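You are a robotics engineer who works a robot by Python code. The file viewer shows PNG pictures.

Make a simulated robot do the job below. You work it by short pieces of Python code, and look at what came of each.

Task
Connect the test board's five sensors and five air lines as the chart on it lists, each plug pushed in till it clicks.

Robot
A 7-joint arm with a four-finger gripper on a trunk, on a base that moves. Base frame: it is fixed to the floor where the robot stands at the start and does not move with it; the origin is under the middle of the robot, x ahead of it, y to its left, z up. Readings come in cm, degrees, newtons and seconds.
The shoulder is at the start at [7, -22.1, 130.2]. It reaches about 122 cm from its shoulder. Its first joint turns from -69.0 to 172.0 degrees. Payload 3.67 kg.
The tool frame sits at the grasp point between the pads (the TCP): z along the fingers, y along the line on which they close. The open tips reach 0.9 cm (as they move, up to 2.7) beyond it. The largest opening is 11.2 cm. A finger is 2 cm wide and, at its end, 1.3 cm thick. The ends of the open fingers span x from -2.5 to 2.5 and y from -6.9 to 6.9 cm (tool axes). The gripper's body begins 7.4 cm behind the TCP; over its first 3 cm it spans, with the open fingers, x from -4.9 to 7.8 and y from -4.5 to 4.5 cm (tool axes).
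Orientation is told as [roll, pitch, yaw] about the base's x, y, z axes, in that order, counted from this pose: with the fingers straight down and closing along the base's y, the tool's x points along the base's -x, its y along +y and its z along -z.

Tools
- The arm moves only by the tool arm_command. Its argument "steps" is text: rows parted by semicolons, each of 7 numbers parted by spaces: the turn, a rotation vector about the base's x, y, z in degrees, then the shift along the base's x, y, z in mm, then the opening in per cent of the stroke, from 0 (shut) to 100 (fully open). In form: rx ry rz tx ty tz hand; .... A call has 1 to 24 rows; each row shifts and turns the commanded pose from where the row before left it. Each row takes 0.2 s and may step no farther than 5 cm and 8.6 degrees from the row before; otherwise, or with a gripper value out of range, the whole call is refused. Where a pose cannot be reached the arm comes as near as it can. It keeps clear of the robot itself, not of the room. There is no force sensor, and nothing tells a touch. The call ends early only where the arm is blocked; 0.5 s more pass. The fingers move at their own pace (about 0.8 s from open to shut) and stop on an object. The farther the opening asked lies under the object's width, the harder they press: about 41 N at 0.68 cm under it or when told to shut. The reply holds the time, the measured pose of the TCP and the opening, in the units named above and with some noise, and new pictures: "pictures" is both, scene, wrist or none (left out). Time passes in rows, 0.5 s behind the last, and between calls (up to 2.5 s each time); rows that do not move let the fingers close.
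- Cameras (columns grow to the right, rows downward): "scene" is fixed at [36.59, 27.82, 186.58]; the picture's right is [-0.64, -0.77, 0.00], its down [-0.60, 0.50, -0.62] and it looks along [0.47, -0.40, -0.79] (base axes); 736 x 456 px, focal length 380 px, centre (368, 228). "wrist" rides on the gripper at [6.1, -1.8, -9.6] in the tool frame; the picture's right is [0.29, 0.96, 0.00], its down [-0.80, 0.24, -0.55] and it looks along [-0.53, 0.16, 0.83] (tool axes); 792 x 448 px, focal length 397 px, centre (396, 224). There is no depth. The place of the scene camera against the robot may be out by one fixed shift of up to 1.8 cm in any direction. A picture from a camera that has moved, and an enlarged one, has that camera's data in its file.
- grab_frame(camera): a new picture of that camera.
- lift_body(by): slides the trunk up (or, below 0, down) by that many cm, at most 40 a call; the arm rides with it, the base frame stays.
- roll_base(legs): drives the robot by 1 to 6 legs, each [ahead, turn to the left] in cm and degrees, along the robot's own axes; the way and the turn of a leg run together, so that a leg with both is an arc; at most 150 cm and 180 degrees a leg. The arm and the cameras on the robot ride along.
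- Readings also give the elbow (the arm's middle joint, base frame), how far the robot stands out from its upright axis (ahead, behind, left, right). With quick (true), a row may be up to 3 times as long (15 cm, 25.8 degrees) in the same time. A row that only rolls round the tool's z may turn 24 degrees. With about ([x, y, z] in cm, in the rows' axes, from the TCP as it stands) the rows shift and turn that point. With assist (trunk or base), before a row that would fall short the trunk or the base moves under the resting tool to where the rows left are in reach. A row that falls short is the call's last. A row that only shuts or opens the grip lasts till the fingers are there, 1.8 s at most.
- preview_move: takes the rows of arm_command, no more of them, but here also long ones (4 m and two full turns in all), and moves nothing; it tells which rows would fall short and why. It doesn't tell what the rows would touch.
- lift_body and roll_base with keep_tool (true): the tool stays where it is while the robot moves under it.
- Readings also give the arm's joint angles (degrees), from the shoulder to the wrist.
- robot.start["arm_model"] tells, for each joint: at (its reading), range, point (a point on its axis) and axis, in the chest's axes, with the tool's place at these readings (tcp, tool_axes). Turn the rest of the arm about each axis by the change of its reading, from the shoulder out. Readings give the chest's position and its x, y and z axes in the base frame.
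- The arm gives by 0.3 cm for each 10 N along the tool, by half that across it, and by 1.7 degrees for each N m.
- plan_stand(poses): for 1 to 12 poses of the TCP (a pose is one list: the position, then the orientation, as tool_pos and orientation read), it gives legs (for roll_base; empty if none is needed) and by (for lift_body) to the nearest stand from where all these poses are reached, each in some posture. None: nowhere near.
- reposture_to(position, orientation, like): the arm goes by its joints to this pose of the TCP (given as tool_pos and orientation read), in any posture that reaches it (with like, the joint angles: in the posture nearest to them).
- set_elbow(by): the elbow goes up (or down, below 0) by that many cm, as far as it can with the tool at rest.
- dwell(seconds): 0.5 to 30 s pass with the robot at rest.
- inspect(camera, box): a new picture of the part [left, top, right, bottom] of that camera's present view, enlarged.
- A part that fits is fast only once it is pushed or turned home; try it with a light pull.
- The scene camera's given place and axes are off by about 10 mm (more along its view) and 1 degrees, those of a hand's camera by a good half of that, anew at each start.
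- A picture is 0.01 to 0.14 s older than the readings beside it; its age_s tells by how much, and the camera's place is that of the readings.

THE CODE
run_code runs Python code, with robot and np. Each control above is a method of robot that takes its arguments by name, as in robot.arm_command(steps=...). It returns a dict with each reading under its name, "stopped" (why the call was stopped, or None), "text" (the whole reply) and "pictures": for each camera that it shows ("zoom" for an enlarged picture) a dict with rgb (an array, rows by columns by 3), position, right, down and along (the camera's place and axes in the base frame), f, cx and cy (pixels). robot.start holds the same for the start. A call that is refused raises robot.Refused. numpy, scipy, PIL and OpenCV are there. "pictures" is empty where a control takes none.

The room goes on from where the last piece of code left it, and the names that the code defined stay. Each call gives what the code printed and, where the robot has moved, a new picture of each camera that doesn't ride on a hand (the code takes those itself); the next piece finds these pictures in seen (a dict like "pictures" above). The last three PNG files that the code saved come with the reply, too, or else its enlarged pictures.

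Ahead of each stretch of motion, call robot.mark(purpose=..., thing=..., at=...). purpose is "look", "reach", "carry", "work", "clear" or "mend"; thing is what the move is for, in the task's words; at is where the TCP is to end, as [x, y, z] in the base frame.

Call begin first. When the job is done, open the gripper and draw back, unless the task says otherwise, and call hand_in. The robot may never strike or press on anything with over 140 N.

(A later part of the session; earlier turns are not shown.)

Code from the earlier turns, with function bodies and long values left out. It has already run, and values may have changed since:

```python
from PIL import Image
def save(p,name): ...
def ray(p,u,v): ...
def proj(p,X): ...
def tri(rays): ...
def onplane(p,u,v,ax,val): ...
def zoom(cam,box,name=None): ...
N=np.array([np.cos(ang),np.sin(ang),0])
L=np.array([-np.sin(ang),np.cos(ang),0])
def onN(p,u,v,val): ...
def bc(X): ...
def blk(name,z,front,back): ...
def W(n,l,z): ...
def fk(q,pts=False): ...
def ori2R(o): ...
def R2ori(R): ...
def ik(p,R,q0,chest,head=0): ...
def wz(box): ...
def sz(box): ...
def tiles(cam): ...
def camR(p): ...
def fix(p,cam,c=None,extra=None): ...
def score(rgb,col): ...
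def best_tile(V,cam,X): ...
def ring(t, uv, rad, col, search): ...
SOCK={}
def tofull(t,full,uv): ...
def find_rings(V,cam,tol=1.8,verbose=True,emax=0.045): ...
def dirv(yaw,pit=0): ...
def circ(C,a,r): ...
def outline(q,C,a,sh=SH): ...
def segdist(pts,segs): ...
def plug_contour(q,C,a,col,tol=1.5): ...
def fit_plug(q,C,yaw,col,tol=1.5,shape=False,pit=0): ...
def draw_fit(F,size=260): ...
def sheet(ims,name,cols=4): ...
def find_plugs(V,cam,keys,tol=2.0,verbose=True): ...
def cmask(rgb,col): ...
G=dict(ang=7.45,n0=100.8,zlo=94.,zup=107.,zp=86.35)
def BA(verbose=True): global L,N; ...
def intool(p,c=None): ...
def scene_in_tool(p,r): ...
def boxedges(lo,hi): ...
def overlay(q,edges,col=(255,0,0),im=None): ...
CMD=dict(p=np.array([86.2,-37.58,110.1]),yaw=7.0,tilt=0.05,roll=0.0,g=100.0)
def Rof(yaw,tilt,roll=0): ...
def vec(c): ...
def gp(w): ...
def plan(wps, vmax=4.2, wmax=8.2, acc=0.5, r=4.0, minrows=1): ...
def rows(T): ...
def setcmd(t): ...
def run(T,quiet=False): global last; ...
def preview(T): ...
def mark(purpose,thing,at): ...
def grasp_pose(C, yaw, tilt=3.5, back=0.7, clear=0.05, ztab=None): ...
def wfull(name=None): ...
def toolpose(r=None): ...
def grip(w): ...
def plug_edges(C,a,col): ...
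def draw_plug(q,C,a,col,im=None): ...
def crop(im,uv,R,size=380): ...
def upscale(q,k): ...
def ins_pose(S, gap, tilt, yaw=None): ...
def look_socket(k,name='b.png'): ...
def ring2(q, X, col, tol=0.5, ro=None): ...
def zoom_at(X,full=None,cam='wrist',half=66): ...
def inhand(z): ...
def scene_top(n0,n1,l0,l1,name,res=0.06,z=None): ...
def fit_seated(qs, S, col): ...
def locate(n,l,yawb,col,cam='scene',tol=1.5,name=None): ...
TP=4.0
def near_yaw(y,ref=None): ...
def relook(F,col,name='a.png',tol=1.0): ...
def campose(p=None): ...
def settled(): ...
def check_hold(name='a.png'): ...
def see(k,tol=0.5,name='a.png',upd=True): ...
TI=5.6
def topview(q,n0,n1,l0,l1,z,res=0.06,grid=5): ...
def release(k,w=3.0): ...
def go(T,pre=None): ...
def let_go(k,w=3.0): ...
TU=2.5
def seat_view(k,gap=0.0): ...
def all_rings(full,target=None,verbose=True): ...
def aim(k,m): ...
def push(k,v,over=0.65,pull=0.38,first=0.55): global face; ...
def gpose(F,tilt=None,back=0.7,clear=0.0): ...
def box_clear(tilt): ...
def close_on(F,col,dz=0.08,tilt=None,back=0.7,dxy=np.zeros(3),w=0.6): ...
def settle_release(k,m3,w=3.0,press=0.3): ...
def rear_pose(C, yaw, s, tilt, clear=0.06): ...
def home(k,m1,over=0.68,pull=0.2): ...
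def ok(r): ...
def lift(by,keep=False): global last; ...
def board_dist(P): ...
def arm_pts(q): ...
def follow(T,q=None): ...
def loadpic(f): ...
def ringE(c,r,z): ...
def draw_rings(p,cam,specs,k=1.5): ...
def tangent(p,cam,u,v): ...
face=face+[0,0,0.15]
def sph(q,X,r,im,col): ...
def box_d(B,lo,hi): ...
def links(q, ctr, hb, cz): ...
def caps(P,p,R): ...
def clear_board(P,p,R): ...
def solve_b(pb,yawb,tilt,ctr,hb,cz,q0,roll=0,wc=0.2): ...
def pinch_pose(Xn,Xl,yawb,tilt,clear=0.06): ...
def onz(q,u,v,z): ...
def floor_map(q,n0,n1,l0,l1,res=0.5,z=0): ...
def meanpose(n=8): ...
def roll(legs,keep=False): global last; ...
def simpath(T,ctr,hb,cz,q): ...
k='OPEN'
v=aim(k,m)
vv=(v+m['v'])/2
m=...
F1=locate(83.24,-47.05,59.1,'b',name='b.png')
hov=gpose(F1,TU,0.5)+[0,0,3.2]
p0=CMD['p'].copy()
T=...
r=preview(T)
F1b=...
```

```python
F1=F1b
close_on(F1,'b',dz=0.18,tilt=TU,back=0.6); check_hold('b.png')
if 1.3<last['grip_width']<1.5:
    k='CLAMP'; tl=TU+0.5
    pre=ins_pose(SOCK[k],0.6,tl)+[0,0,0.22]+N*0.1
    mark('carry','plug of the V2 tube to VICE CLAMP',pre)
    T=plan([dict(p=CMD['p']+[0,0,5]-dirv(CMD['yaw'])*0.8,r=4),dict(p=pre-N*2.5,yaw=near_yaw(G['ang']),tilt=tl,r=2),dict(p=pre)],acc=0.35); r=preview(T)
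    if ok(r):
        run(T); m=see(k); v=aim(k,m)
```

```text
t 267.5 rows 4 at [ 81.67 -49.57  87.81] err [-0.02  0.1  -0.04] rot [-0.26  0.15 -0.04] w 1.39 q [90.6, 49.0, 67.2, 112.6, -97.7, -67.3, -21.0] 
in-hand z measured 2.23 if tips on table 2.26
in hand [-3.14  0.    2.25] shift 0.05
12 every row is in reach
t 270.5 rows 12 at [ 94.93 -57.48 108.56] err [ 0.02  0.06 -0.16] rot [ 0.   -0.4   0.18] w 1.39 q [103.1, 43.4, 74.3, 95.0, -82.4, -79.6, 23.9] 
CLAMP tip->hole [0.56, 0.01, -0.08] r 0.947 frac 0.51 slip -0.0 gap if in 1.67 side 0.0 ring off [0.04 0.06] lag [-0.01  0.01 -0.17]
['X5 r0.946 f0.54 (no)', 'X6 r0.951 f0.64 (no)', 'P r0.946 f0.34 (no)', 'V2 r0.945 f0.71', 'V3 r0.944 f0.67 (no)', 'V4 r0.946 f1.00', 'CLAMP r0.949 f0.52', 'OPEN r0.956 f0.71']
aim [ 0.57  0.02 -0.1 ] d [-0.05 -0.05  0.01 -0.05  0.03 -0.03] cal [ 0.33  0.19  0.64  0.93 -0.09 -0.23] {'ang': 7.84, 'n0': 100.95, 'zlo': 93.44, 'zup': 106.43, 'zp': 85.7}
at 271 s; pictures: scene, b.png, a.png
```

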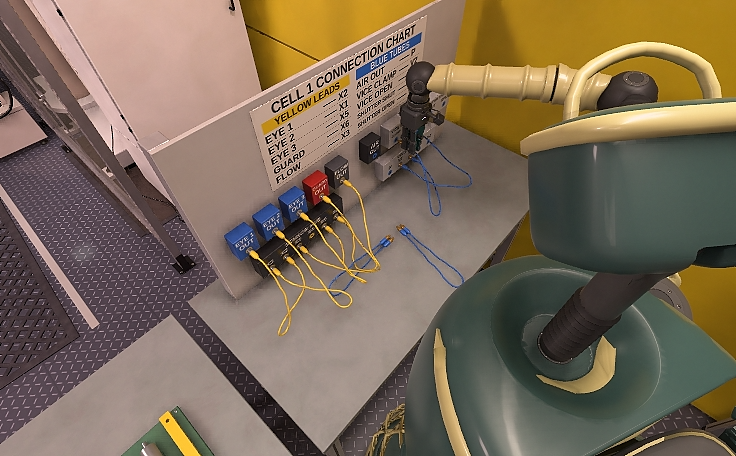

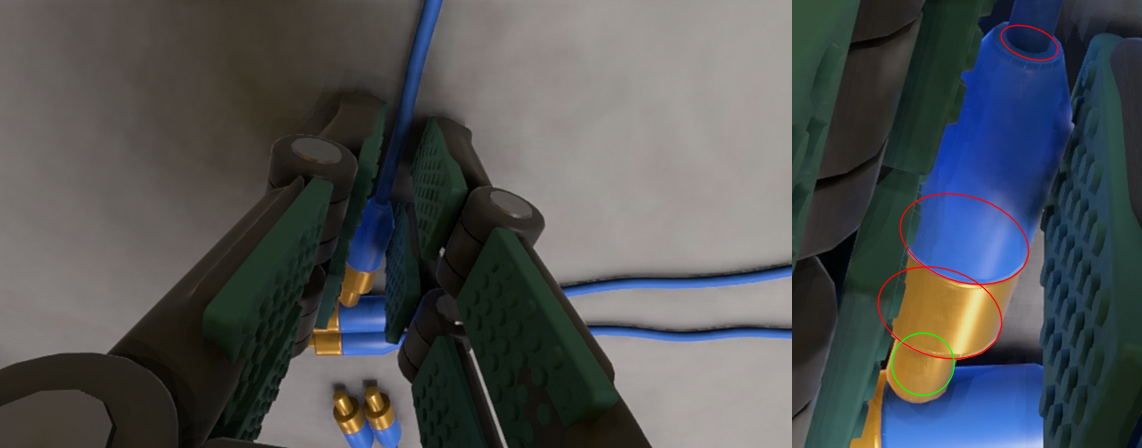

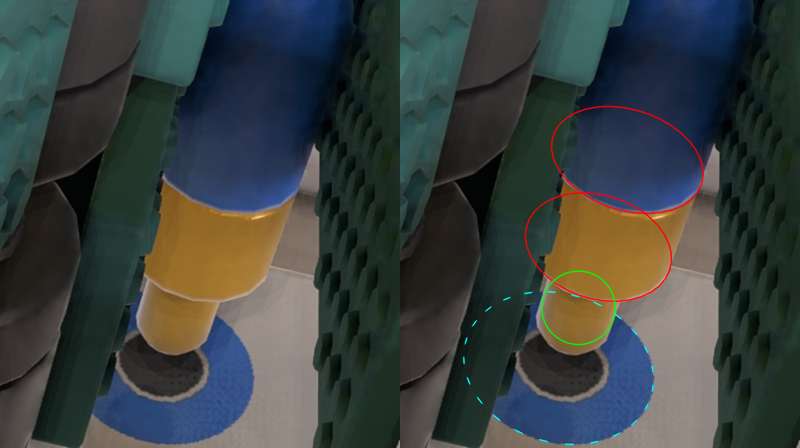

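```python
m=push(k,(v+m['v'])/2+[0,0,0.06]+L*0.04,over=0.7,pull=0.2,first=0.6)
```

```text
t 271.9 rows 4 at [ 95.97 -57.48 108.51] err [-0.08  0.02 -0.18] rot [ 0.1  -0.1   0.08] w 1.39 q [103.0, 42.0, 74.0, 93.1, -81.9, -79.7, 23.5] 
CLAMP tip->hole [-0.55, -0.04, -0.02] r 0.962 frac 0.41 slip -0.02 gap if in 0.63 side -0.04 ring off [-0.06 -0.13] lag [-0.13 -0.09 -0.25]
t 272.9 rows 5 at [ 96.75 -57.52 108.56] err [-0.61 -0.01 -0.13] rot [0.2  0.4  0.18] w 1.39 q [102.9, 40.9, 73.8, 91.4, -81.3, -79.9, 22.7] 
CLAMP tip->hole [-1.24, -0.03, -0.01] r 0.953 frac 0.41 slip -0.02 gap if in -0.04 side -0.03 ring off [ 0.02 -0.02] lag [-0.67 -0.02 -0.19]
t 274.0 rows 3 at [ 96.69 -57.58 108.49] err [ 0.21 -0.07 -0.2 ] rot [-0.1  -0.4   0.07] w 1.39 q [102.4, 41.7, 74.7, 92.5, -82.4, -79.5, 23.3] 
CLAMP tip->hole [-1.25, -0.04, 0.01] r 0.954 frac 0.41 slip -0.02 gap if in -0.03 side -0.03 ring off [-0.1 -0. ] lag [ 0.19 -0.13 -0.26]
HOLDS 0.009
at 274 s; pictures: scene, a.png
```

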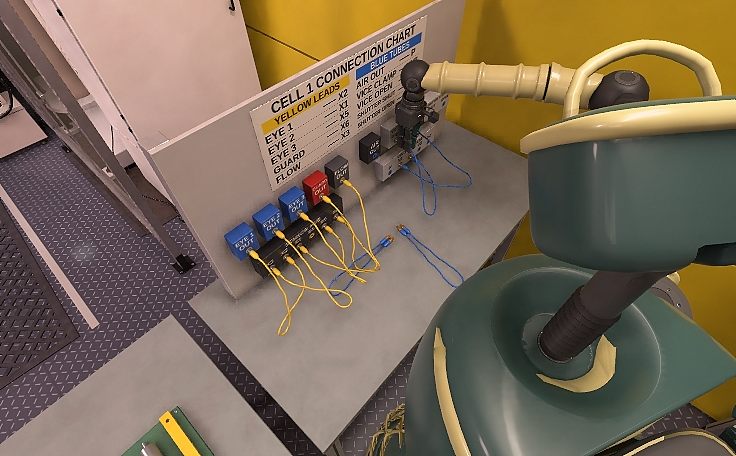

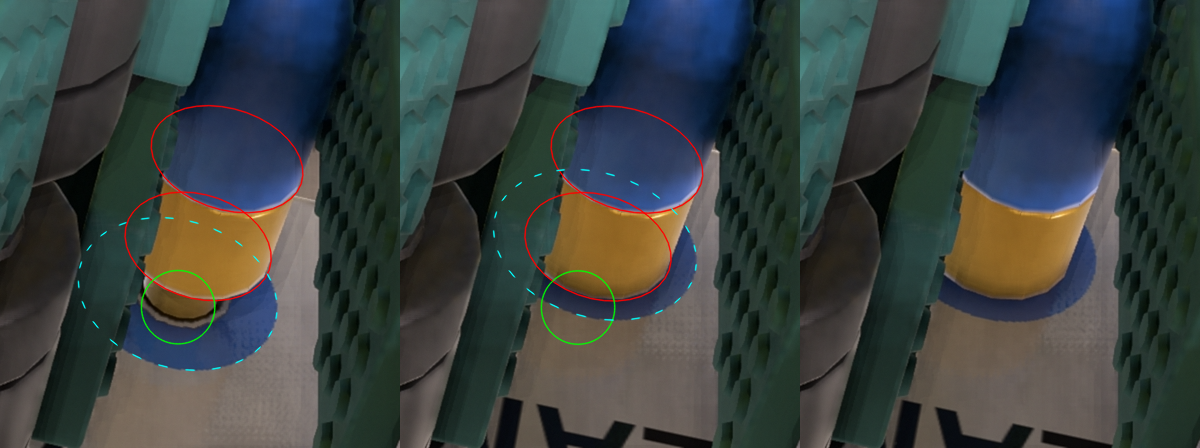

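```python
q=scene_top(78,92,-51,-31,'a.png',res=0.02,z=G['zp'])
q=scene_top(56,104,-104,-20,'b.png',res=0.08)
```

```text
at 274 s; pictures: a.png, b.png
```

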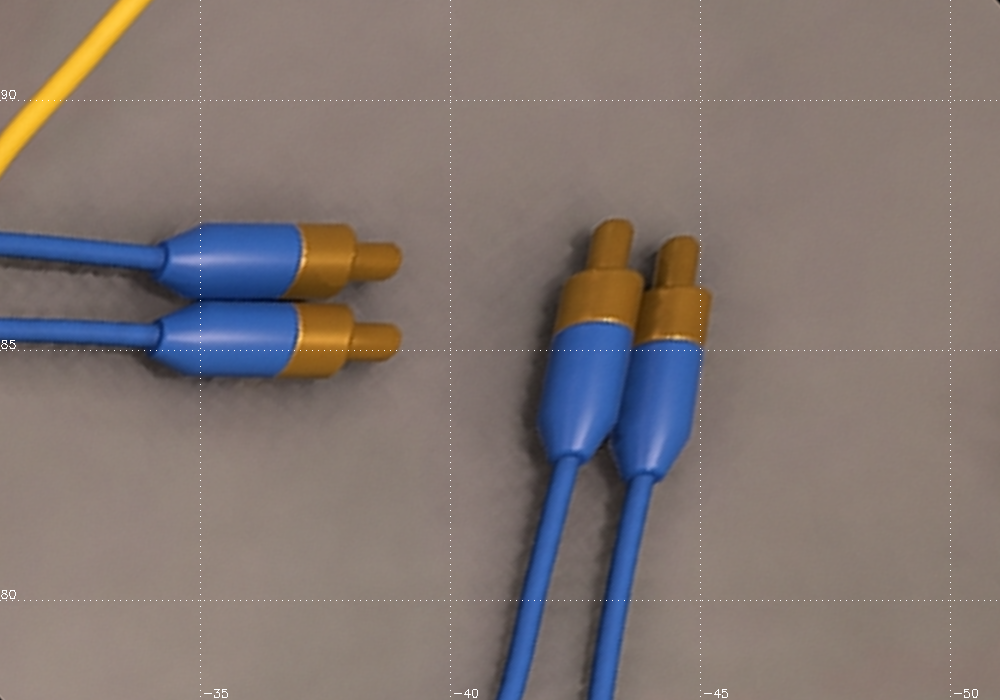

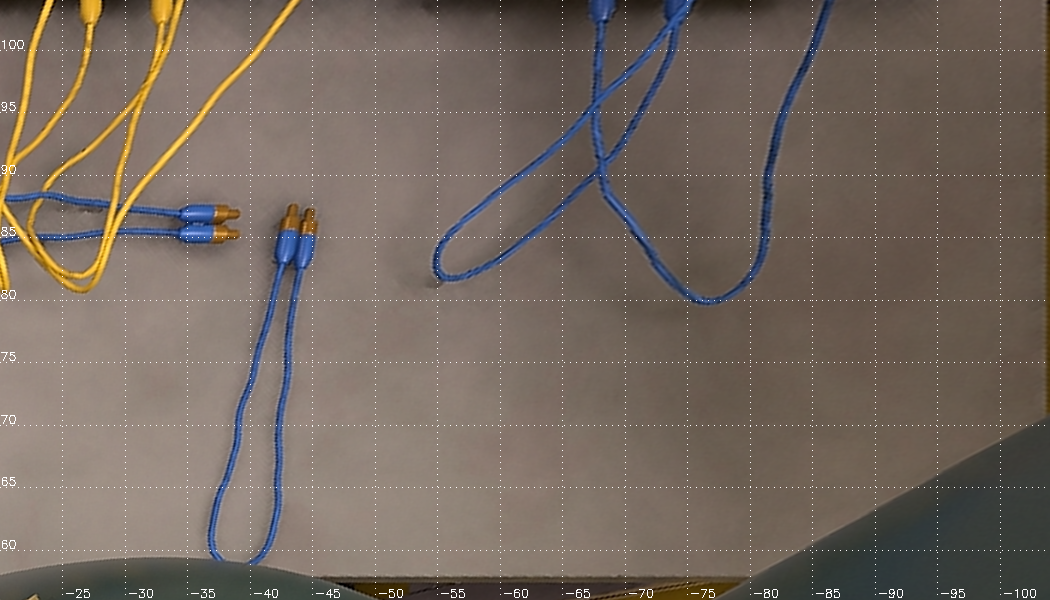

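```python
F3=dict(C=W(85.3,-42.85,G['zp']),yaw=-11+G['ang'])
let_go('CLAMP')
g0=gpose(F3); st=g0+dirv(F3['yaw'])*8.2; hov=st+[0,0,3.5]; p0=CMD['p'].copy()
mark('reach','plug of the third air tube',g0)
T=plan([dict(p=p0+[0,0,3.8]-N*1.0,r=1.5),dict(p=p0+[0,0,3.5]-N*4+L*11,yaw=near_yaw(F3['yaw']),tilt=TP,r=6),dict(p=hov+[0,0,4],g=gp(2.0),r=3),dict(p=hov)]); r=preview(T)
if ok(r):
    run(T); settled(); full=wfull('b.png'); zz=zoom_at(F3['C']-L*0.7,full,half=130); qw_=fix(zz,'wrist')
    Image.fromarray(topview(qw_,81,91,-49,-38,G['zp'],0.0125,1)).save('a.png')
```

```text
t 274.7 rows 1 at [ 96.49 -57.39 108.59] err [ 0.01  0.11 -0.1 ] rot [ 0.4 -0.1 -0. ] w 3.03 q [102.4, 41.8, 74.7, 92.4, -81.9, -79.7, 23.1] 
11 every row is in reach
t 277.3 rows 11 at [ 90.06 -43.8   91.05] err [-0.01 -0.02 -0.18] rot [-0.02 -0.1  -0.14] w 2.04 q [94.3, 38.4, 67.3, 107.8, -96.6, -67.5, 55.7] 
settled err [-0.19 -0.14 -0.18] rot [-0.04 -0.07  0.03]
at 277 s; pictures: scene, b.png, a.png
```

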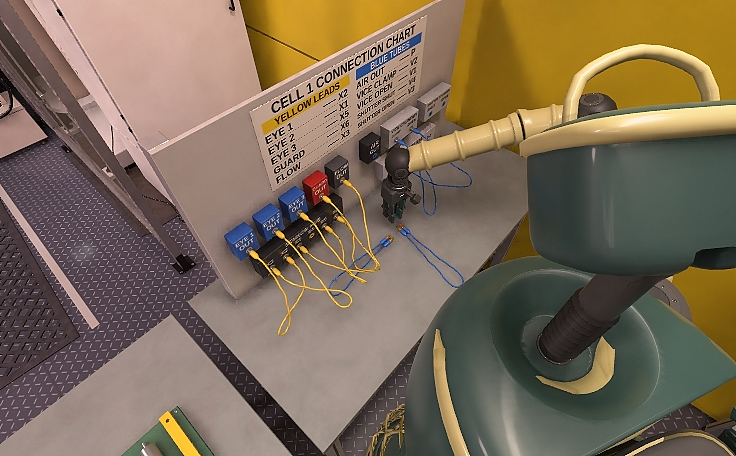

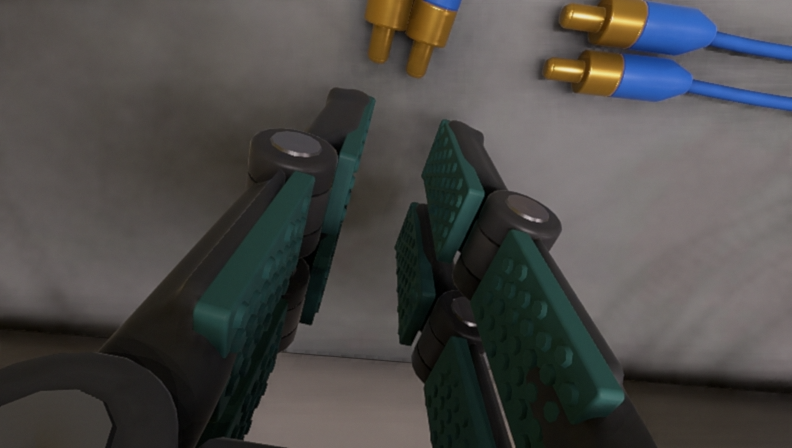

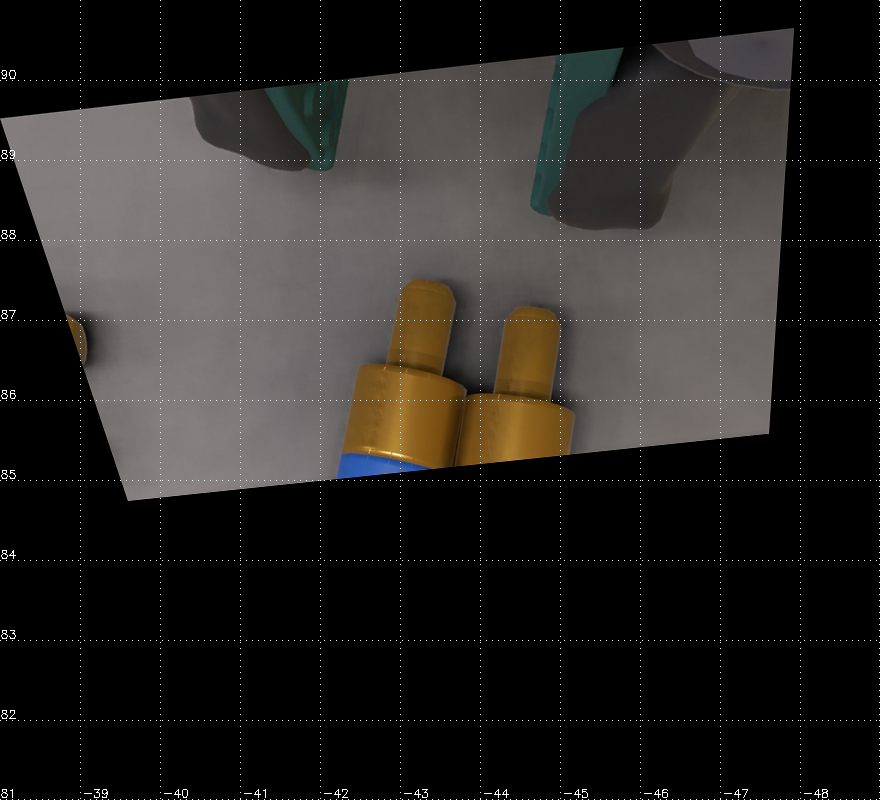

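```python
F3=dict(C=W(85.28,-42.87,G['zp']),yaw=-11+G['ang']); d3=dirv(F3['yaw'])
g0=gpose(F3)+[0,0,0.28]
T=plan([dict(p=g0+d3*8.1,r=0.35),dict(p=g0+d3*3.6)],vmax=1.0,acc=0.5); run(T)
wfull('b.png'); q=scene_top(56,94,-60,-25,'a.png',res=0.05,z=G['zp'])
```

```text
t 279.5 rows 10 at [ 85.6  -42.86  87.87] err [ 0.08  0.06 -0.14] rot [-0.16 -0.28  0.05] w 2.04 q [92.3, 40.7, 65.2, 113.0, -101.8, -65.8, 60.1]
at 279 s; pictures: scene, b.png, a.png
```

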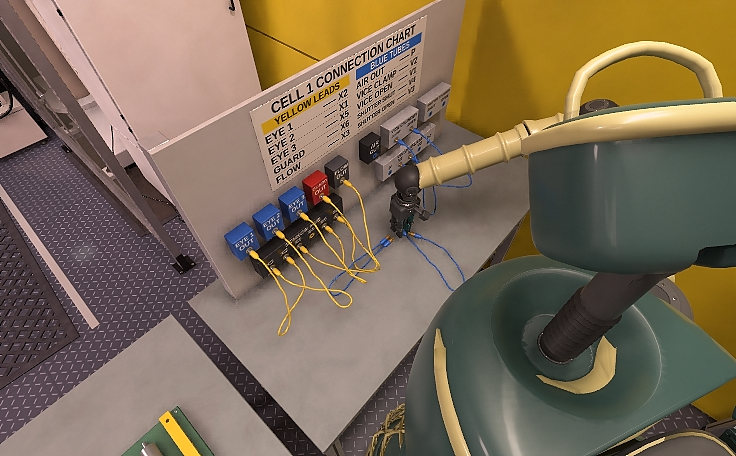

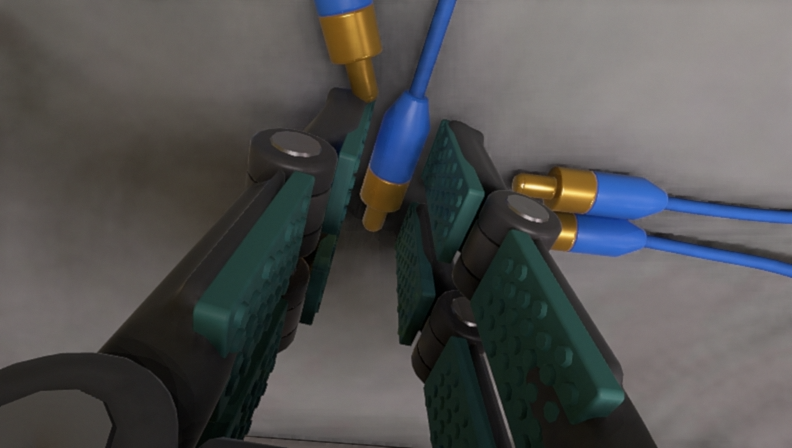

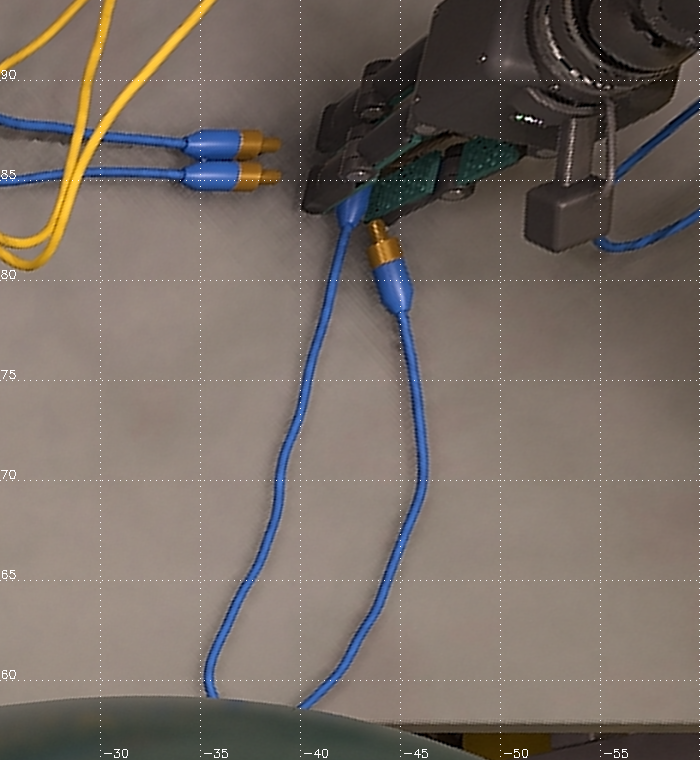

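```python
F3b=relook(F3,'b',name='c.png',tol=0.6); e=settled()
C3=F3b['C']-np.r_[e[:2],0]; print(bc(C3))
if F3b['err']<0.04 and abs(F3b['yaw']-F3['yaw'])<4:
    F3=dict(C=(C3+F3['C'])/2,yaw=(F3b['yaw']+F3['yaw'])/2); d3=dirv(F3['yaw']); left=dirv(F3['yaw']+90)
    g0=gpose(F3)+[0,0,0.25]+left*0.03
    T=plan([dict(p=g0+d3*3.0,g=gp(1.68),yaw=near_yaw(F3['yaw']),r=0.1),dict(p=g0)],vmax=0.8,acc=0.5); run(T)
    F3c=relook(F3,'b',name='b.png',tol=0.6); q=scene_top(56,94,-60,-25,'a.png',res=0.05,z=G['zp'])
```

```text
wrist C [ 85.22 -42.78] moved [-0.06  0.09] dir -12.1 R 0.684 err 0.01
settled err [ 0.05  0.11 -0.07] rot [-0.08 -0.16  0.07]
[ 85.17 -42.89  85.7 ]
t 281.6 rows 7 at [ 82.04 -42.21  87.84] err [ 0.09 -0.03 -0.14] rot [0.22 0.06 0.13] w 2.18 q [92.5, 42.9, 64.4, 117.8, -103.7, -66.1, 63.4] 
wrist C [ 84.88 -42.8 ] moved [-0.34  0.08] dir -10.5 R 0.68 err 0.014
at 282 s; pictures: scene, c.png, b.png, a.png
```

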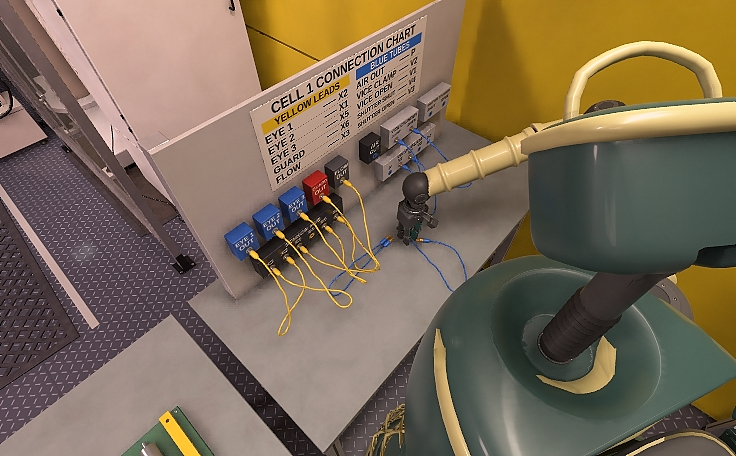

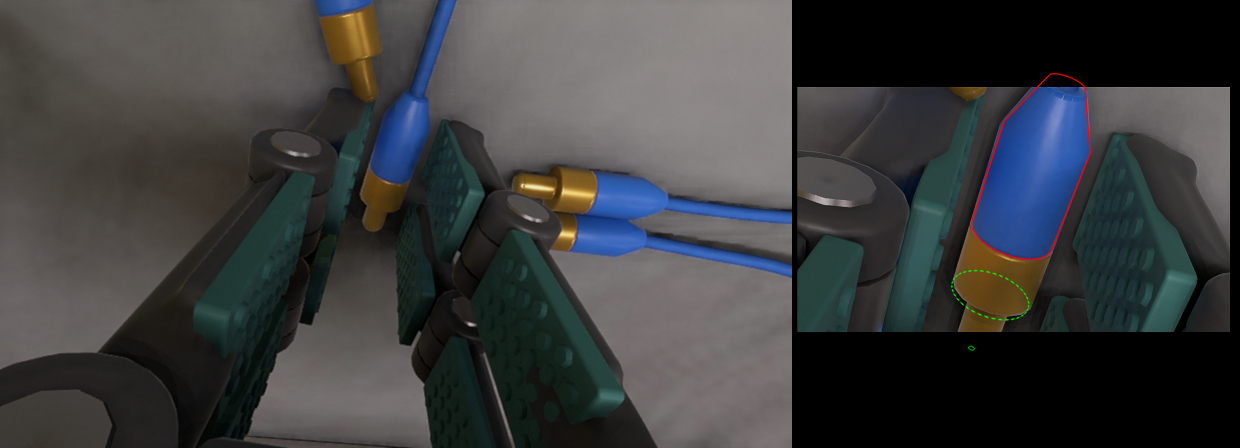

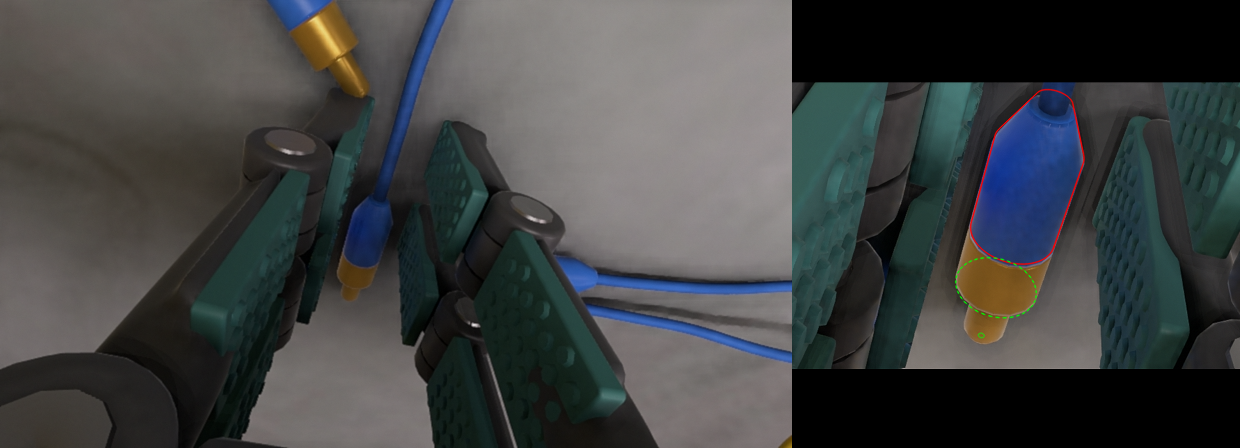

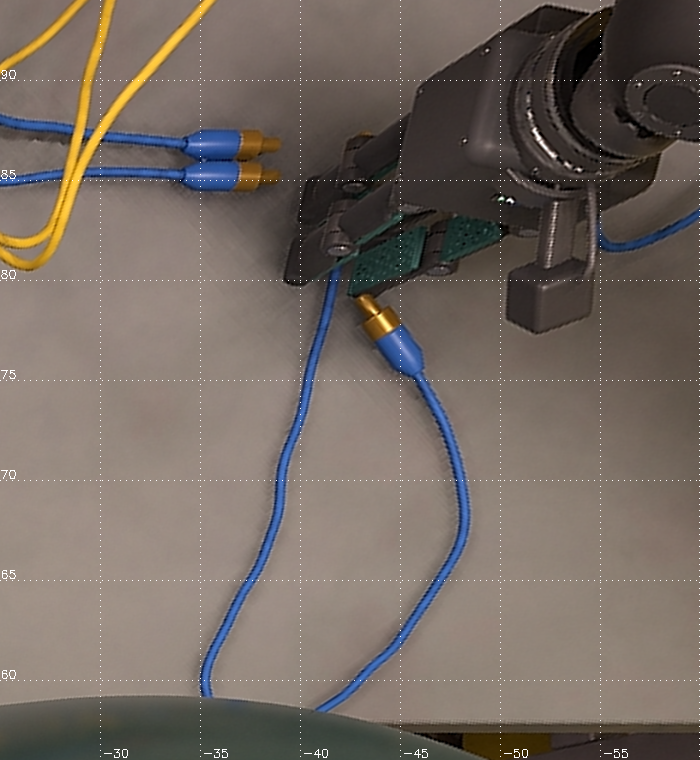

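```python
e=settled(); F3=dict(C=F3c['C']-np.r_[e[:2],0]*0.7,yaw=F3c['yaw'])
close_on(F3,'b',dz=0.16); check_hold(); print('box clear',box_clear(4.8),box_clear(TI))
```

```text
settled err [-0.07  0.06 -0.19] rot [0.22 0.07 0.26]
t 282.4 rows 2 at [ 81.73 -42.14  87.87] err [ 0.1   0.09 -0.02] rot [0.13 0.18 0.19] w 1.4 q [92.7, 43.2, 64.1, 118.1, -103.8, -66.0, 62.4] 
in-hand z measured 2.33 if tips on table 2.42
in hand [-3.25  0.    2.39] shift 0.06
box clear 0.37123380997708977 0.5243926027230087
at 282 s; pictures: scene, a.png
```

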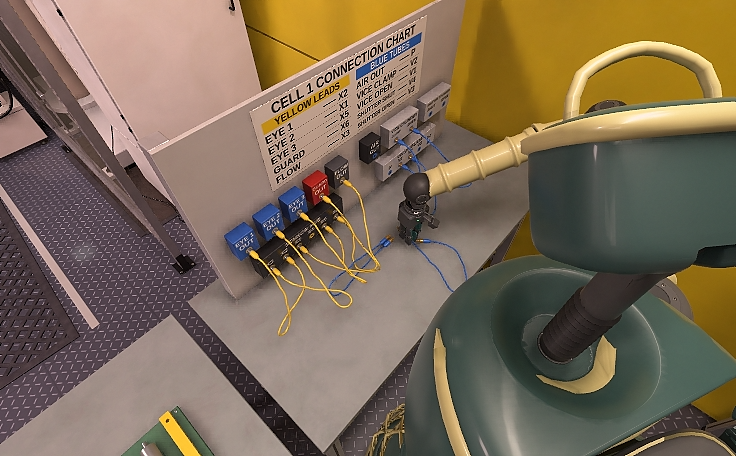

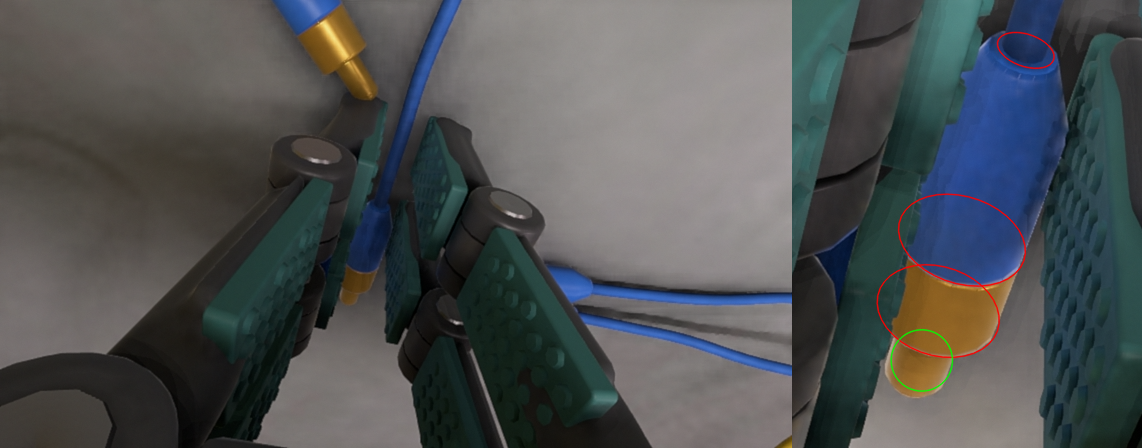

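```python
k='V3'; tl=5.2
pre=ins_pose(SOCK[k],0.6,tl)+[0,0,0.22]+N*0.1
mark('carry','plug of the third air tube to V3',pre)
T=plan([dict(p=W(82.5,-42.5,95),r=5),dict(p=W(80.5,-54,109),yaw=near_yaw(G['ang']-8),r=9),dict(p=W(81,-74.5,109.5),yaw=near_yaw(G['ang']-8),r=7),dict(p=W(87,-75.2,100),r=4),dict(p=pre-N*2.5-L*0.8,yaw=near_yaw(G['ang']),tilt=tl,r=2),dict(p=pre)],vmax=3.2,acc=0.35); r=preview(T)
if ok(r):
    run(T); m=see(k); v=aim(k,m); q=scene_top(56,104,-104,-20,'b.png',res=0.08)
```

```text
23 every row is in reach
t 287.4 rows 23 at [ 94.71 -72.43  95.41] err [ 0.02 -0.28 -0.29] rot [0.   0.   0.26] w 1.4 q [95.4, 46.8, 69.3, 82.0, -84.5, -68.7, 7.8] 
V3 tip->hole [0.63, 0.22, 0.02] r 0.955 frac 0.48 slip 0.01 gap if in 1.84 side 0.22 ring off [-0.12  0.01] lag [-0.14 -0.38 -0.24]
['P r0.964 f0.98', 'V1 r0.948 f0.17 (no)', 'V3 r0.957 f0.61']
aim [0.62 0.22 0.03] d [ 0.01  0.08 -0.02 -0.01  0.    0.02] cal [ 0.34  0.19  0.65  0.93 -0.11 -0.23] {'ang': 7.85, 'n0': 100.95, 'zlo': 93.43, 'zup': 106.42, 'zp': 85.69}
at 287 s; pictures: scene, a.png, b.png
```

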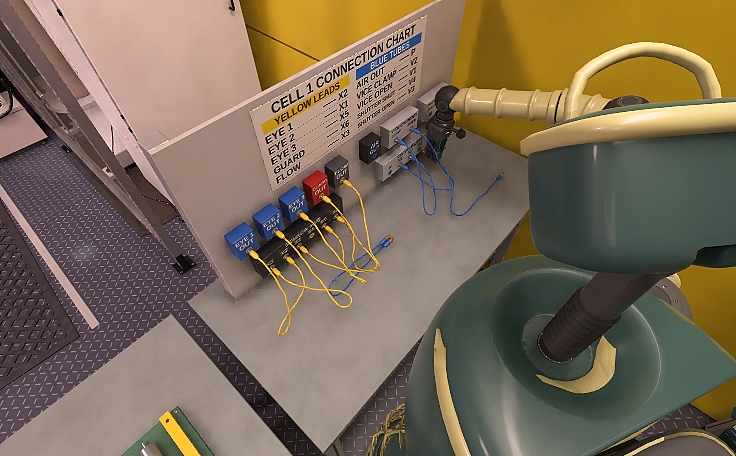

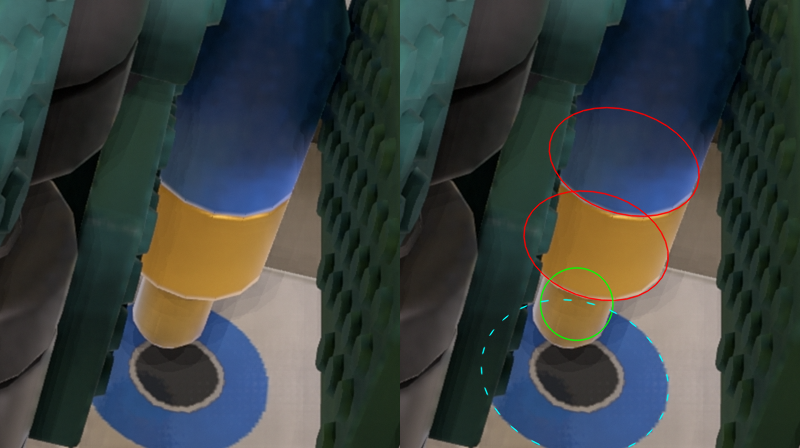

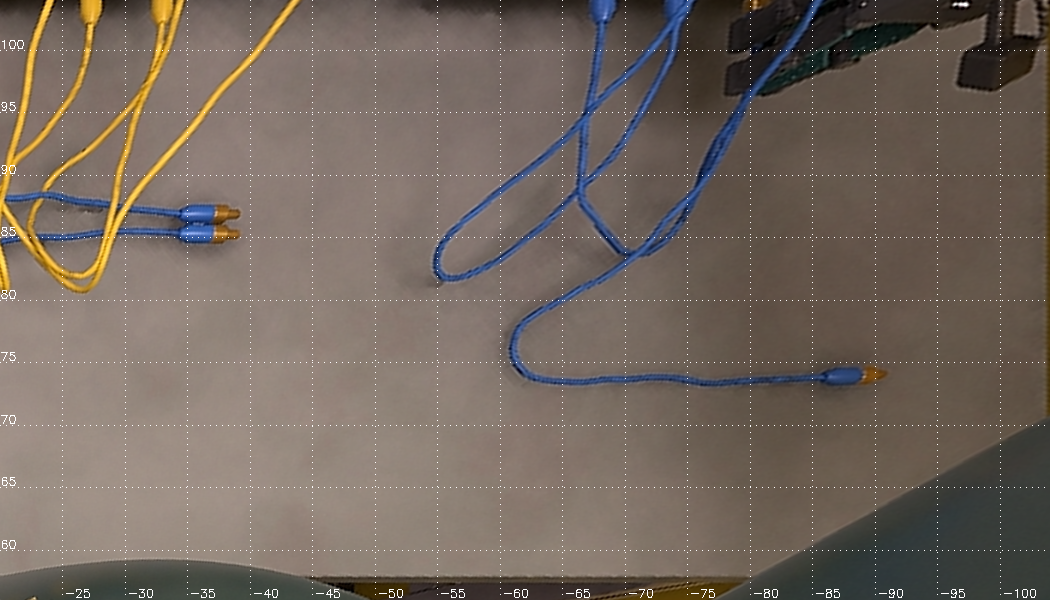

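```python
m=see(k); v=aim(k,m); print(last['chest axes'][2])
```

```text
V3 tip->hole [0.64, 0.23, 0.01] r 0.956 frac 0.47 slip 0.01 gap if in 1.84 side 0.23 ring off [-0.08  0.01] lag [-0.14 -0.38 -0.24]
['P r0.964 f0.99', 'V1 r0.953 f0.17 (no)', 'V3 r0.957 f0.62']
aim [0.64 0.23 0.01] d [ 0.    0.06 -0.02 -0.01  0.    0.02] cal [ 0.35  0.19  0.65  0.92 -0.12 -0.24] {'ang': 7.86, 'n0': 100.95, 'zlo': 93.43, 'zup': 106.42, 'zp': 85.68}
[0.0001, -0.0009, 1.0]
at 287 s; pictures: a.png
```

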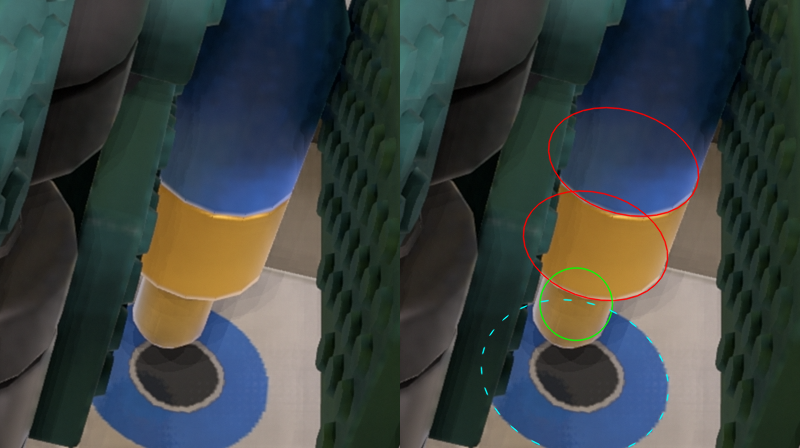

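```python
mark('work','push the plug into V3',CMD['p']+v+N*1.2)
run(plan([dict(p=CMD['p']+v-N*0.2+L*0.02+[0,0,0.04])],vmax=0.45,acc=1)); m=see(k); v=aim(k,m)
```

```text
t 288.0 rows 2 at [ 95.01 -72.06  95.55] err [-0.1  -0.14 -0.21] rot [ 0.   -0.1   0.26] w 1.4 q [95.4, 46.2, 69.2, 81.7, -84.3, -68.7, 8.0] 
V3 tip->hole [0.13, -0.13, -0.06] r 0.958 frac 0.43 slip 0.01 gap if in 1.26 side -0.13 ring off [0.12 0.07] lag [-0.08 -0.09 -0.16]
['P r0.962 f0.98', 'V1 r0.971 f0.17 (no)', 'V3 r0.959 f0.43', 'V4 r0.961 f0.42 (no)']
aim [ 0.16 -0.13 -0.08] d [-0.   -0.09 -0.04 -0.04  0.02 -0.03] cal [ 0.34  0.18  0.64  0.92 -0.12 -0.24] {'ang': 7.86, 'n0': 100.94, 'zlo': 93.44, 'zup': 106.42, 'zp': 85.7}
at 288 s; pictures: scene, a.png
```

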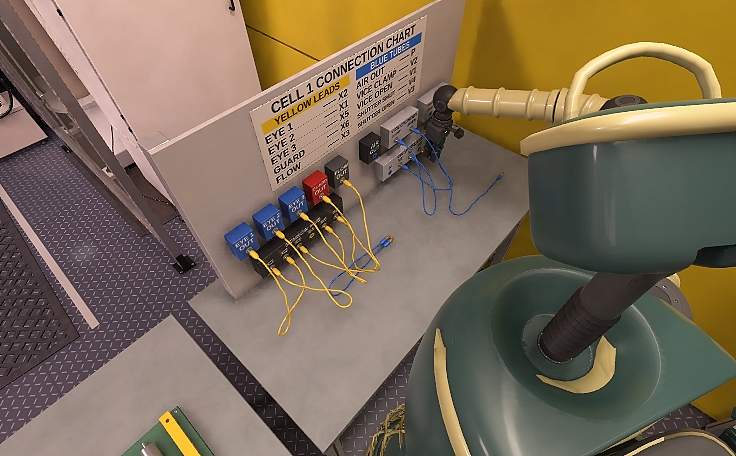

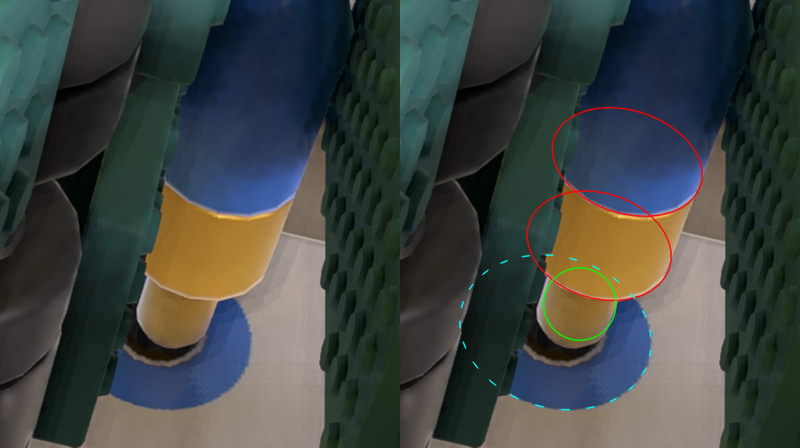

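```python
def push2(k,v,over=0.7,pull=0.2,first=0.6):
    global face
    face=CMD['p']+v
    run(plan([dict(p=face,r=0.05),dict(p=face+N*first)],vmax=0.45,acc=1)); m1=see(k,name=None)
    if m1['gap']>1.03 or m1['sh']<-0.15:
        Image.fromarray(m1['img']).save('a.png'); print('NOT ENTERED'); return m1
    return home(k,m1,over,pull)
m=push2(k,N*0.14-L*0.07)
```

```text
t 289.0 rows 3 at [ 95.6  -72.15  95.6 ] err [-0.25 -0.16 -0.16] rot [0.1  0.1  0.17] w 1.4 q [95.4, 45.5, 69.1, 80.6, -83.9, -68.9, 7.6] 
V3 tip->hole [-0.31, -0.04, -0.12] r 0.959 frac 0.41 slip -0.01 gap if in 0.76 side -0.06 ring off [ 0.06 -0.19] lag [-0.37 -0.13 -0.31]
t 290.1 rows 5 at [ 96.42 -72.22  95.58] err [-0.73 -0.23 -0.18] rot [0.1  0.5  0.17] w 1.4 q [95.3, 44.1, 69.0, 78.8, -83.2, -69.3, 7.1] 
V3 tip->hole [-1.18, -0.03, -0.05] r 0.957 frac 0.41 slip -0.01 gap if in -0.01 side -0.03 ring off [-0.01  0.02] lag [-0.76 -0.21 -0.14]
t 291.3 rows 3 at [ 96.37 -72.1   95.62] err [ 0.1  -0.11 -0.14] rot [ 0.   -0.2   0.26] w 1.4 q [95.1, 45.0, 69.5, 79.8, -84.0, -68.8, 7.7] 
V3 tip->hole [-1.17, -0.03, -0.06] r 0.954 frac 0.41 slip -0.0 gap if in -0.0 side -0.04 ring off [ 0.08 -0.05] lag [ 0.1 -0.1 -0.3]
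HOLDS 0.002
at 291 s; pictures: scene, a.png
```

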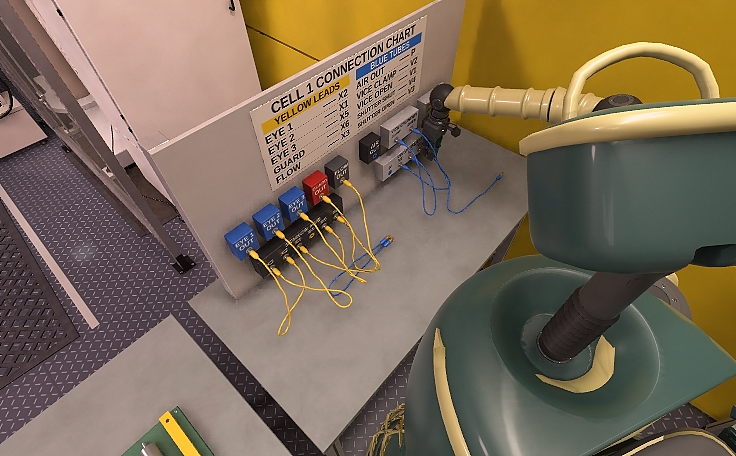

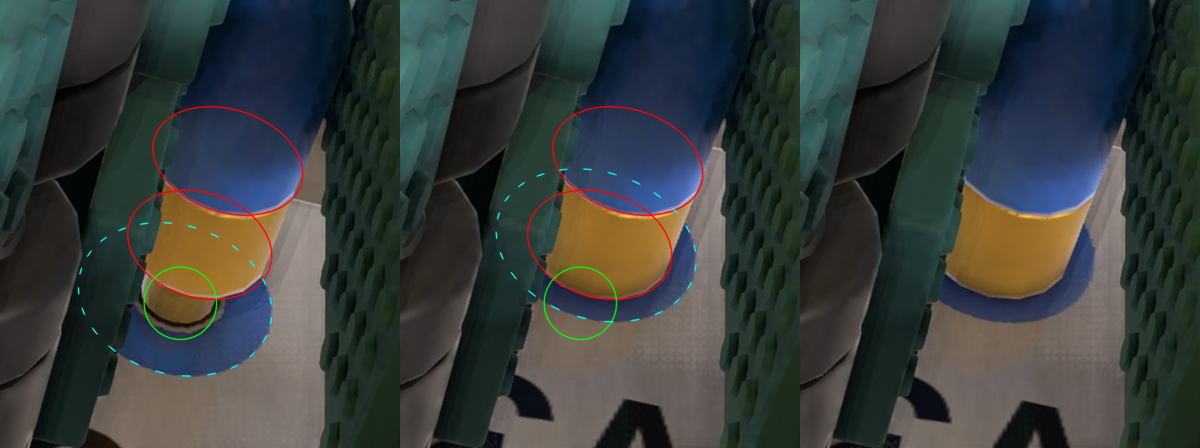

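```python
F3f=locate(74,-88.8,-90,'b',name='b.png')
if F3f['err']<0.04:
    let_go('V3')
    hov=gpose(F3f,TU,0.6)+[0,0,3.3]; p0=CMD['p'].copy()
    mark('reach','free plug of the V3 tube',hov)
    T=plan([dict(p=p0+[0,0,3.6]-N*1.2,r=1.5),dict(p=p0+[0,0,3.5]-N*6-L*7,yaw=CMD['yaw']-15,r=5),dict(p=hov+[0,0,3],yaw=near_yaw(F3f['yaw']),tilt=TU,r=3),dict(p=hov)]); r=preview(T)
    if ok(r):
        run(T); e=settled(); F3g=relook(F3f,'b')
```

```text
scene C [ 73.88 -88.03] dir -87.7 R 0.649 err 0.011
t 291.8 rows 1 at [ 96.26 -71.93  95.61] err [-0.    0.07 -0.15] rot [ 0.1  -0.2  -0.03] w 2.95 q [95.0, 45.0, 69.7, 80.0, -84.1, -68.8, 7.9] 
14 every row is in reach
t 295.2 rows 14 at [ 73.62 -84.92  90.8 ] err [-0.13 -0.08 -0.16] rot [-0.29 -0.21  0.17] w 2.95 q [98.0, 66.5, 62.3, 91.7, -90.1, -69.2, 86.6] 
settled err [-0.16 -0.07 -0.3 ] rot [-0.21 -0.25  0.15]
wrist C [ 73.88 -88.16] moved [ 0.   -0.13] dir -91.3 R 0.68 err 0.007
at 295 s; pictures: scene, b.png, a.png
```

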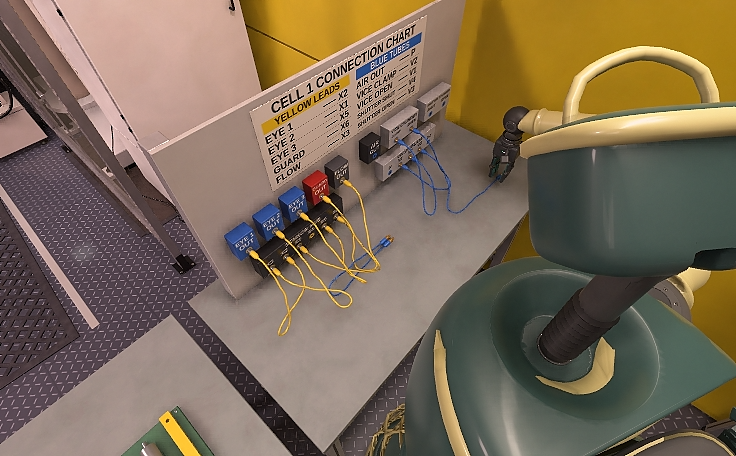

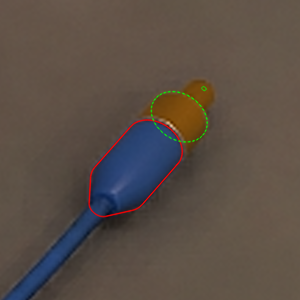

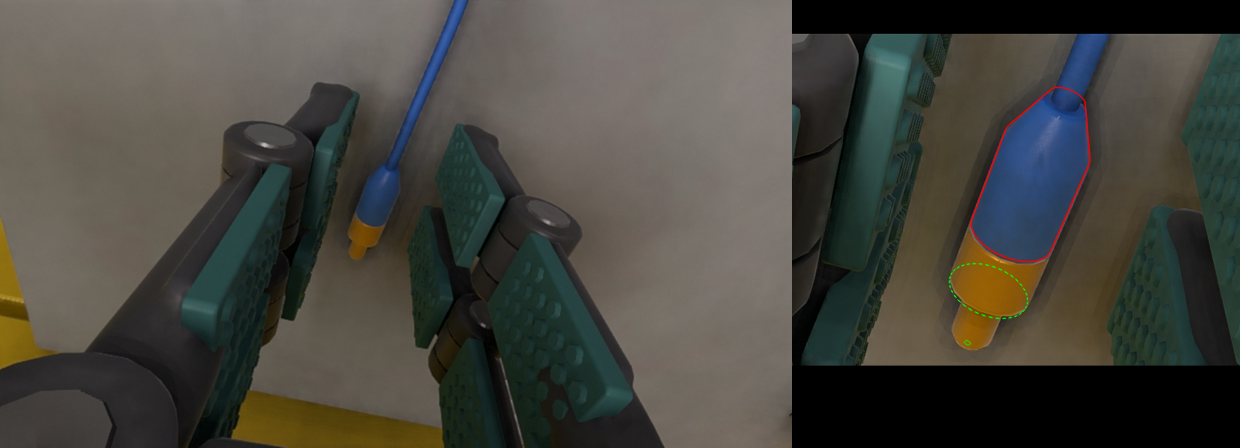

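```python
F=dict(C=F3g['C']-np.r_[e[:2],0]*0.5,yaw=F3g['yaw'])
close_on(F,'b',dz=0.24,tilt=TU,back=0.6); check_hold('b.png')
if 1.3<last['grip_width']<1.5:
    k='SOPEN'; tl=TU+0.5
    pre=ins_pose(SOCK[k],0.6,tl)+[0,0,0.22]+N*0.1+L*0.05
    mark('carry','plug of the V3 tube to SHUTTER OPEN',pre)
    T=plan([dict(p=CMD['p']+[0,0,5]+N*1,yaw=CMD['yaw']+10,r=4),dict(p=pre-N*3,yaw=near_yaw(G['ang']),tilt=tl,r=2),dict(p=pre)],acc=0.35); r=preview(T)
    if ok(r):
        run(T); m=see(k); v=aim(k,m); save(m['full'],'c.png')
```

```text
t 296.6 rows 4 at [ 73.84 -85.09  87.74] err [-0.19 -0.16 -0.16] rot [ 0.2   0.1  -0.01] w 1.37 q [96.2, 65.0, 61.0, 89.7, -89.6, -66.6, 89.7] 
in-hand z measured 2.2 if tips on table 2.26
in hand [-3.08  0.    2.24] shift -0.01
15 every row is in reach
t 299.9 rows 15 at [ 94.71 -84.61 108.66] err [-0.24 -0.12 -0.04] rot [ 0.2  -0.2   0.05] w 1.43 q [101.3, 45.9, 72.3, 65.9, -78.5, -81.4, -7.8] 
SOPEN tip->hole [0.7, 0.03, -0.13] r 0.946 frac 0.48 slip 0.01 gap if in 1.75 side 0.01 ring off [-0.02  0.09] lag [-0.15 -0.13 -0.1 ]
['P r0.950 f0.94', 'V1 r0.950 f0.62 (no)', 'V2 r0.944 f0.71', 'V3 r0.955 f0.22 (no)', 'OPEN r0.954 f0.71', 'SOPEN r0.947 f0.52']
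aim [ 0.67  0.03 -0.11] d [-0.03 -0.01 -0.03 -0.    0.03 -0.01] cal [ 0.35  0.18  0.65  0.92 -0.11 -0.25] {'ang': 7.87, 'n0': 100.93, 'zlo': 93.44, 'zup': 106.42, 'zp': 85.7}
at 301 s; pictures: scene, b.png, a.png, c.png
```

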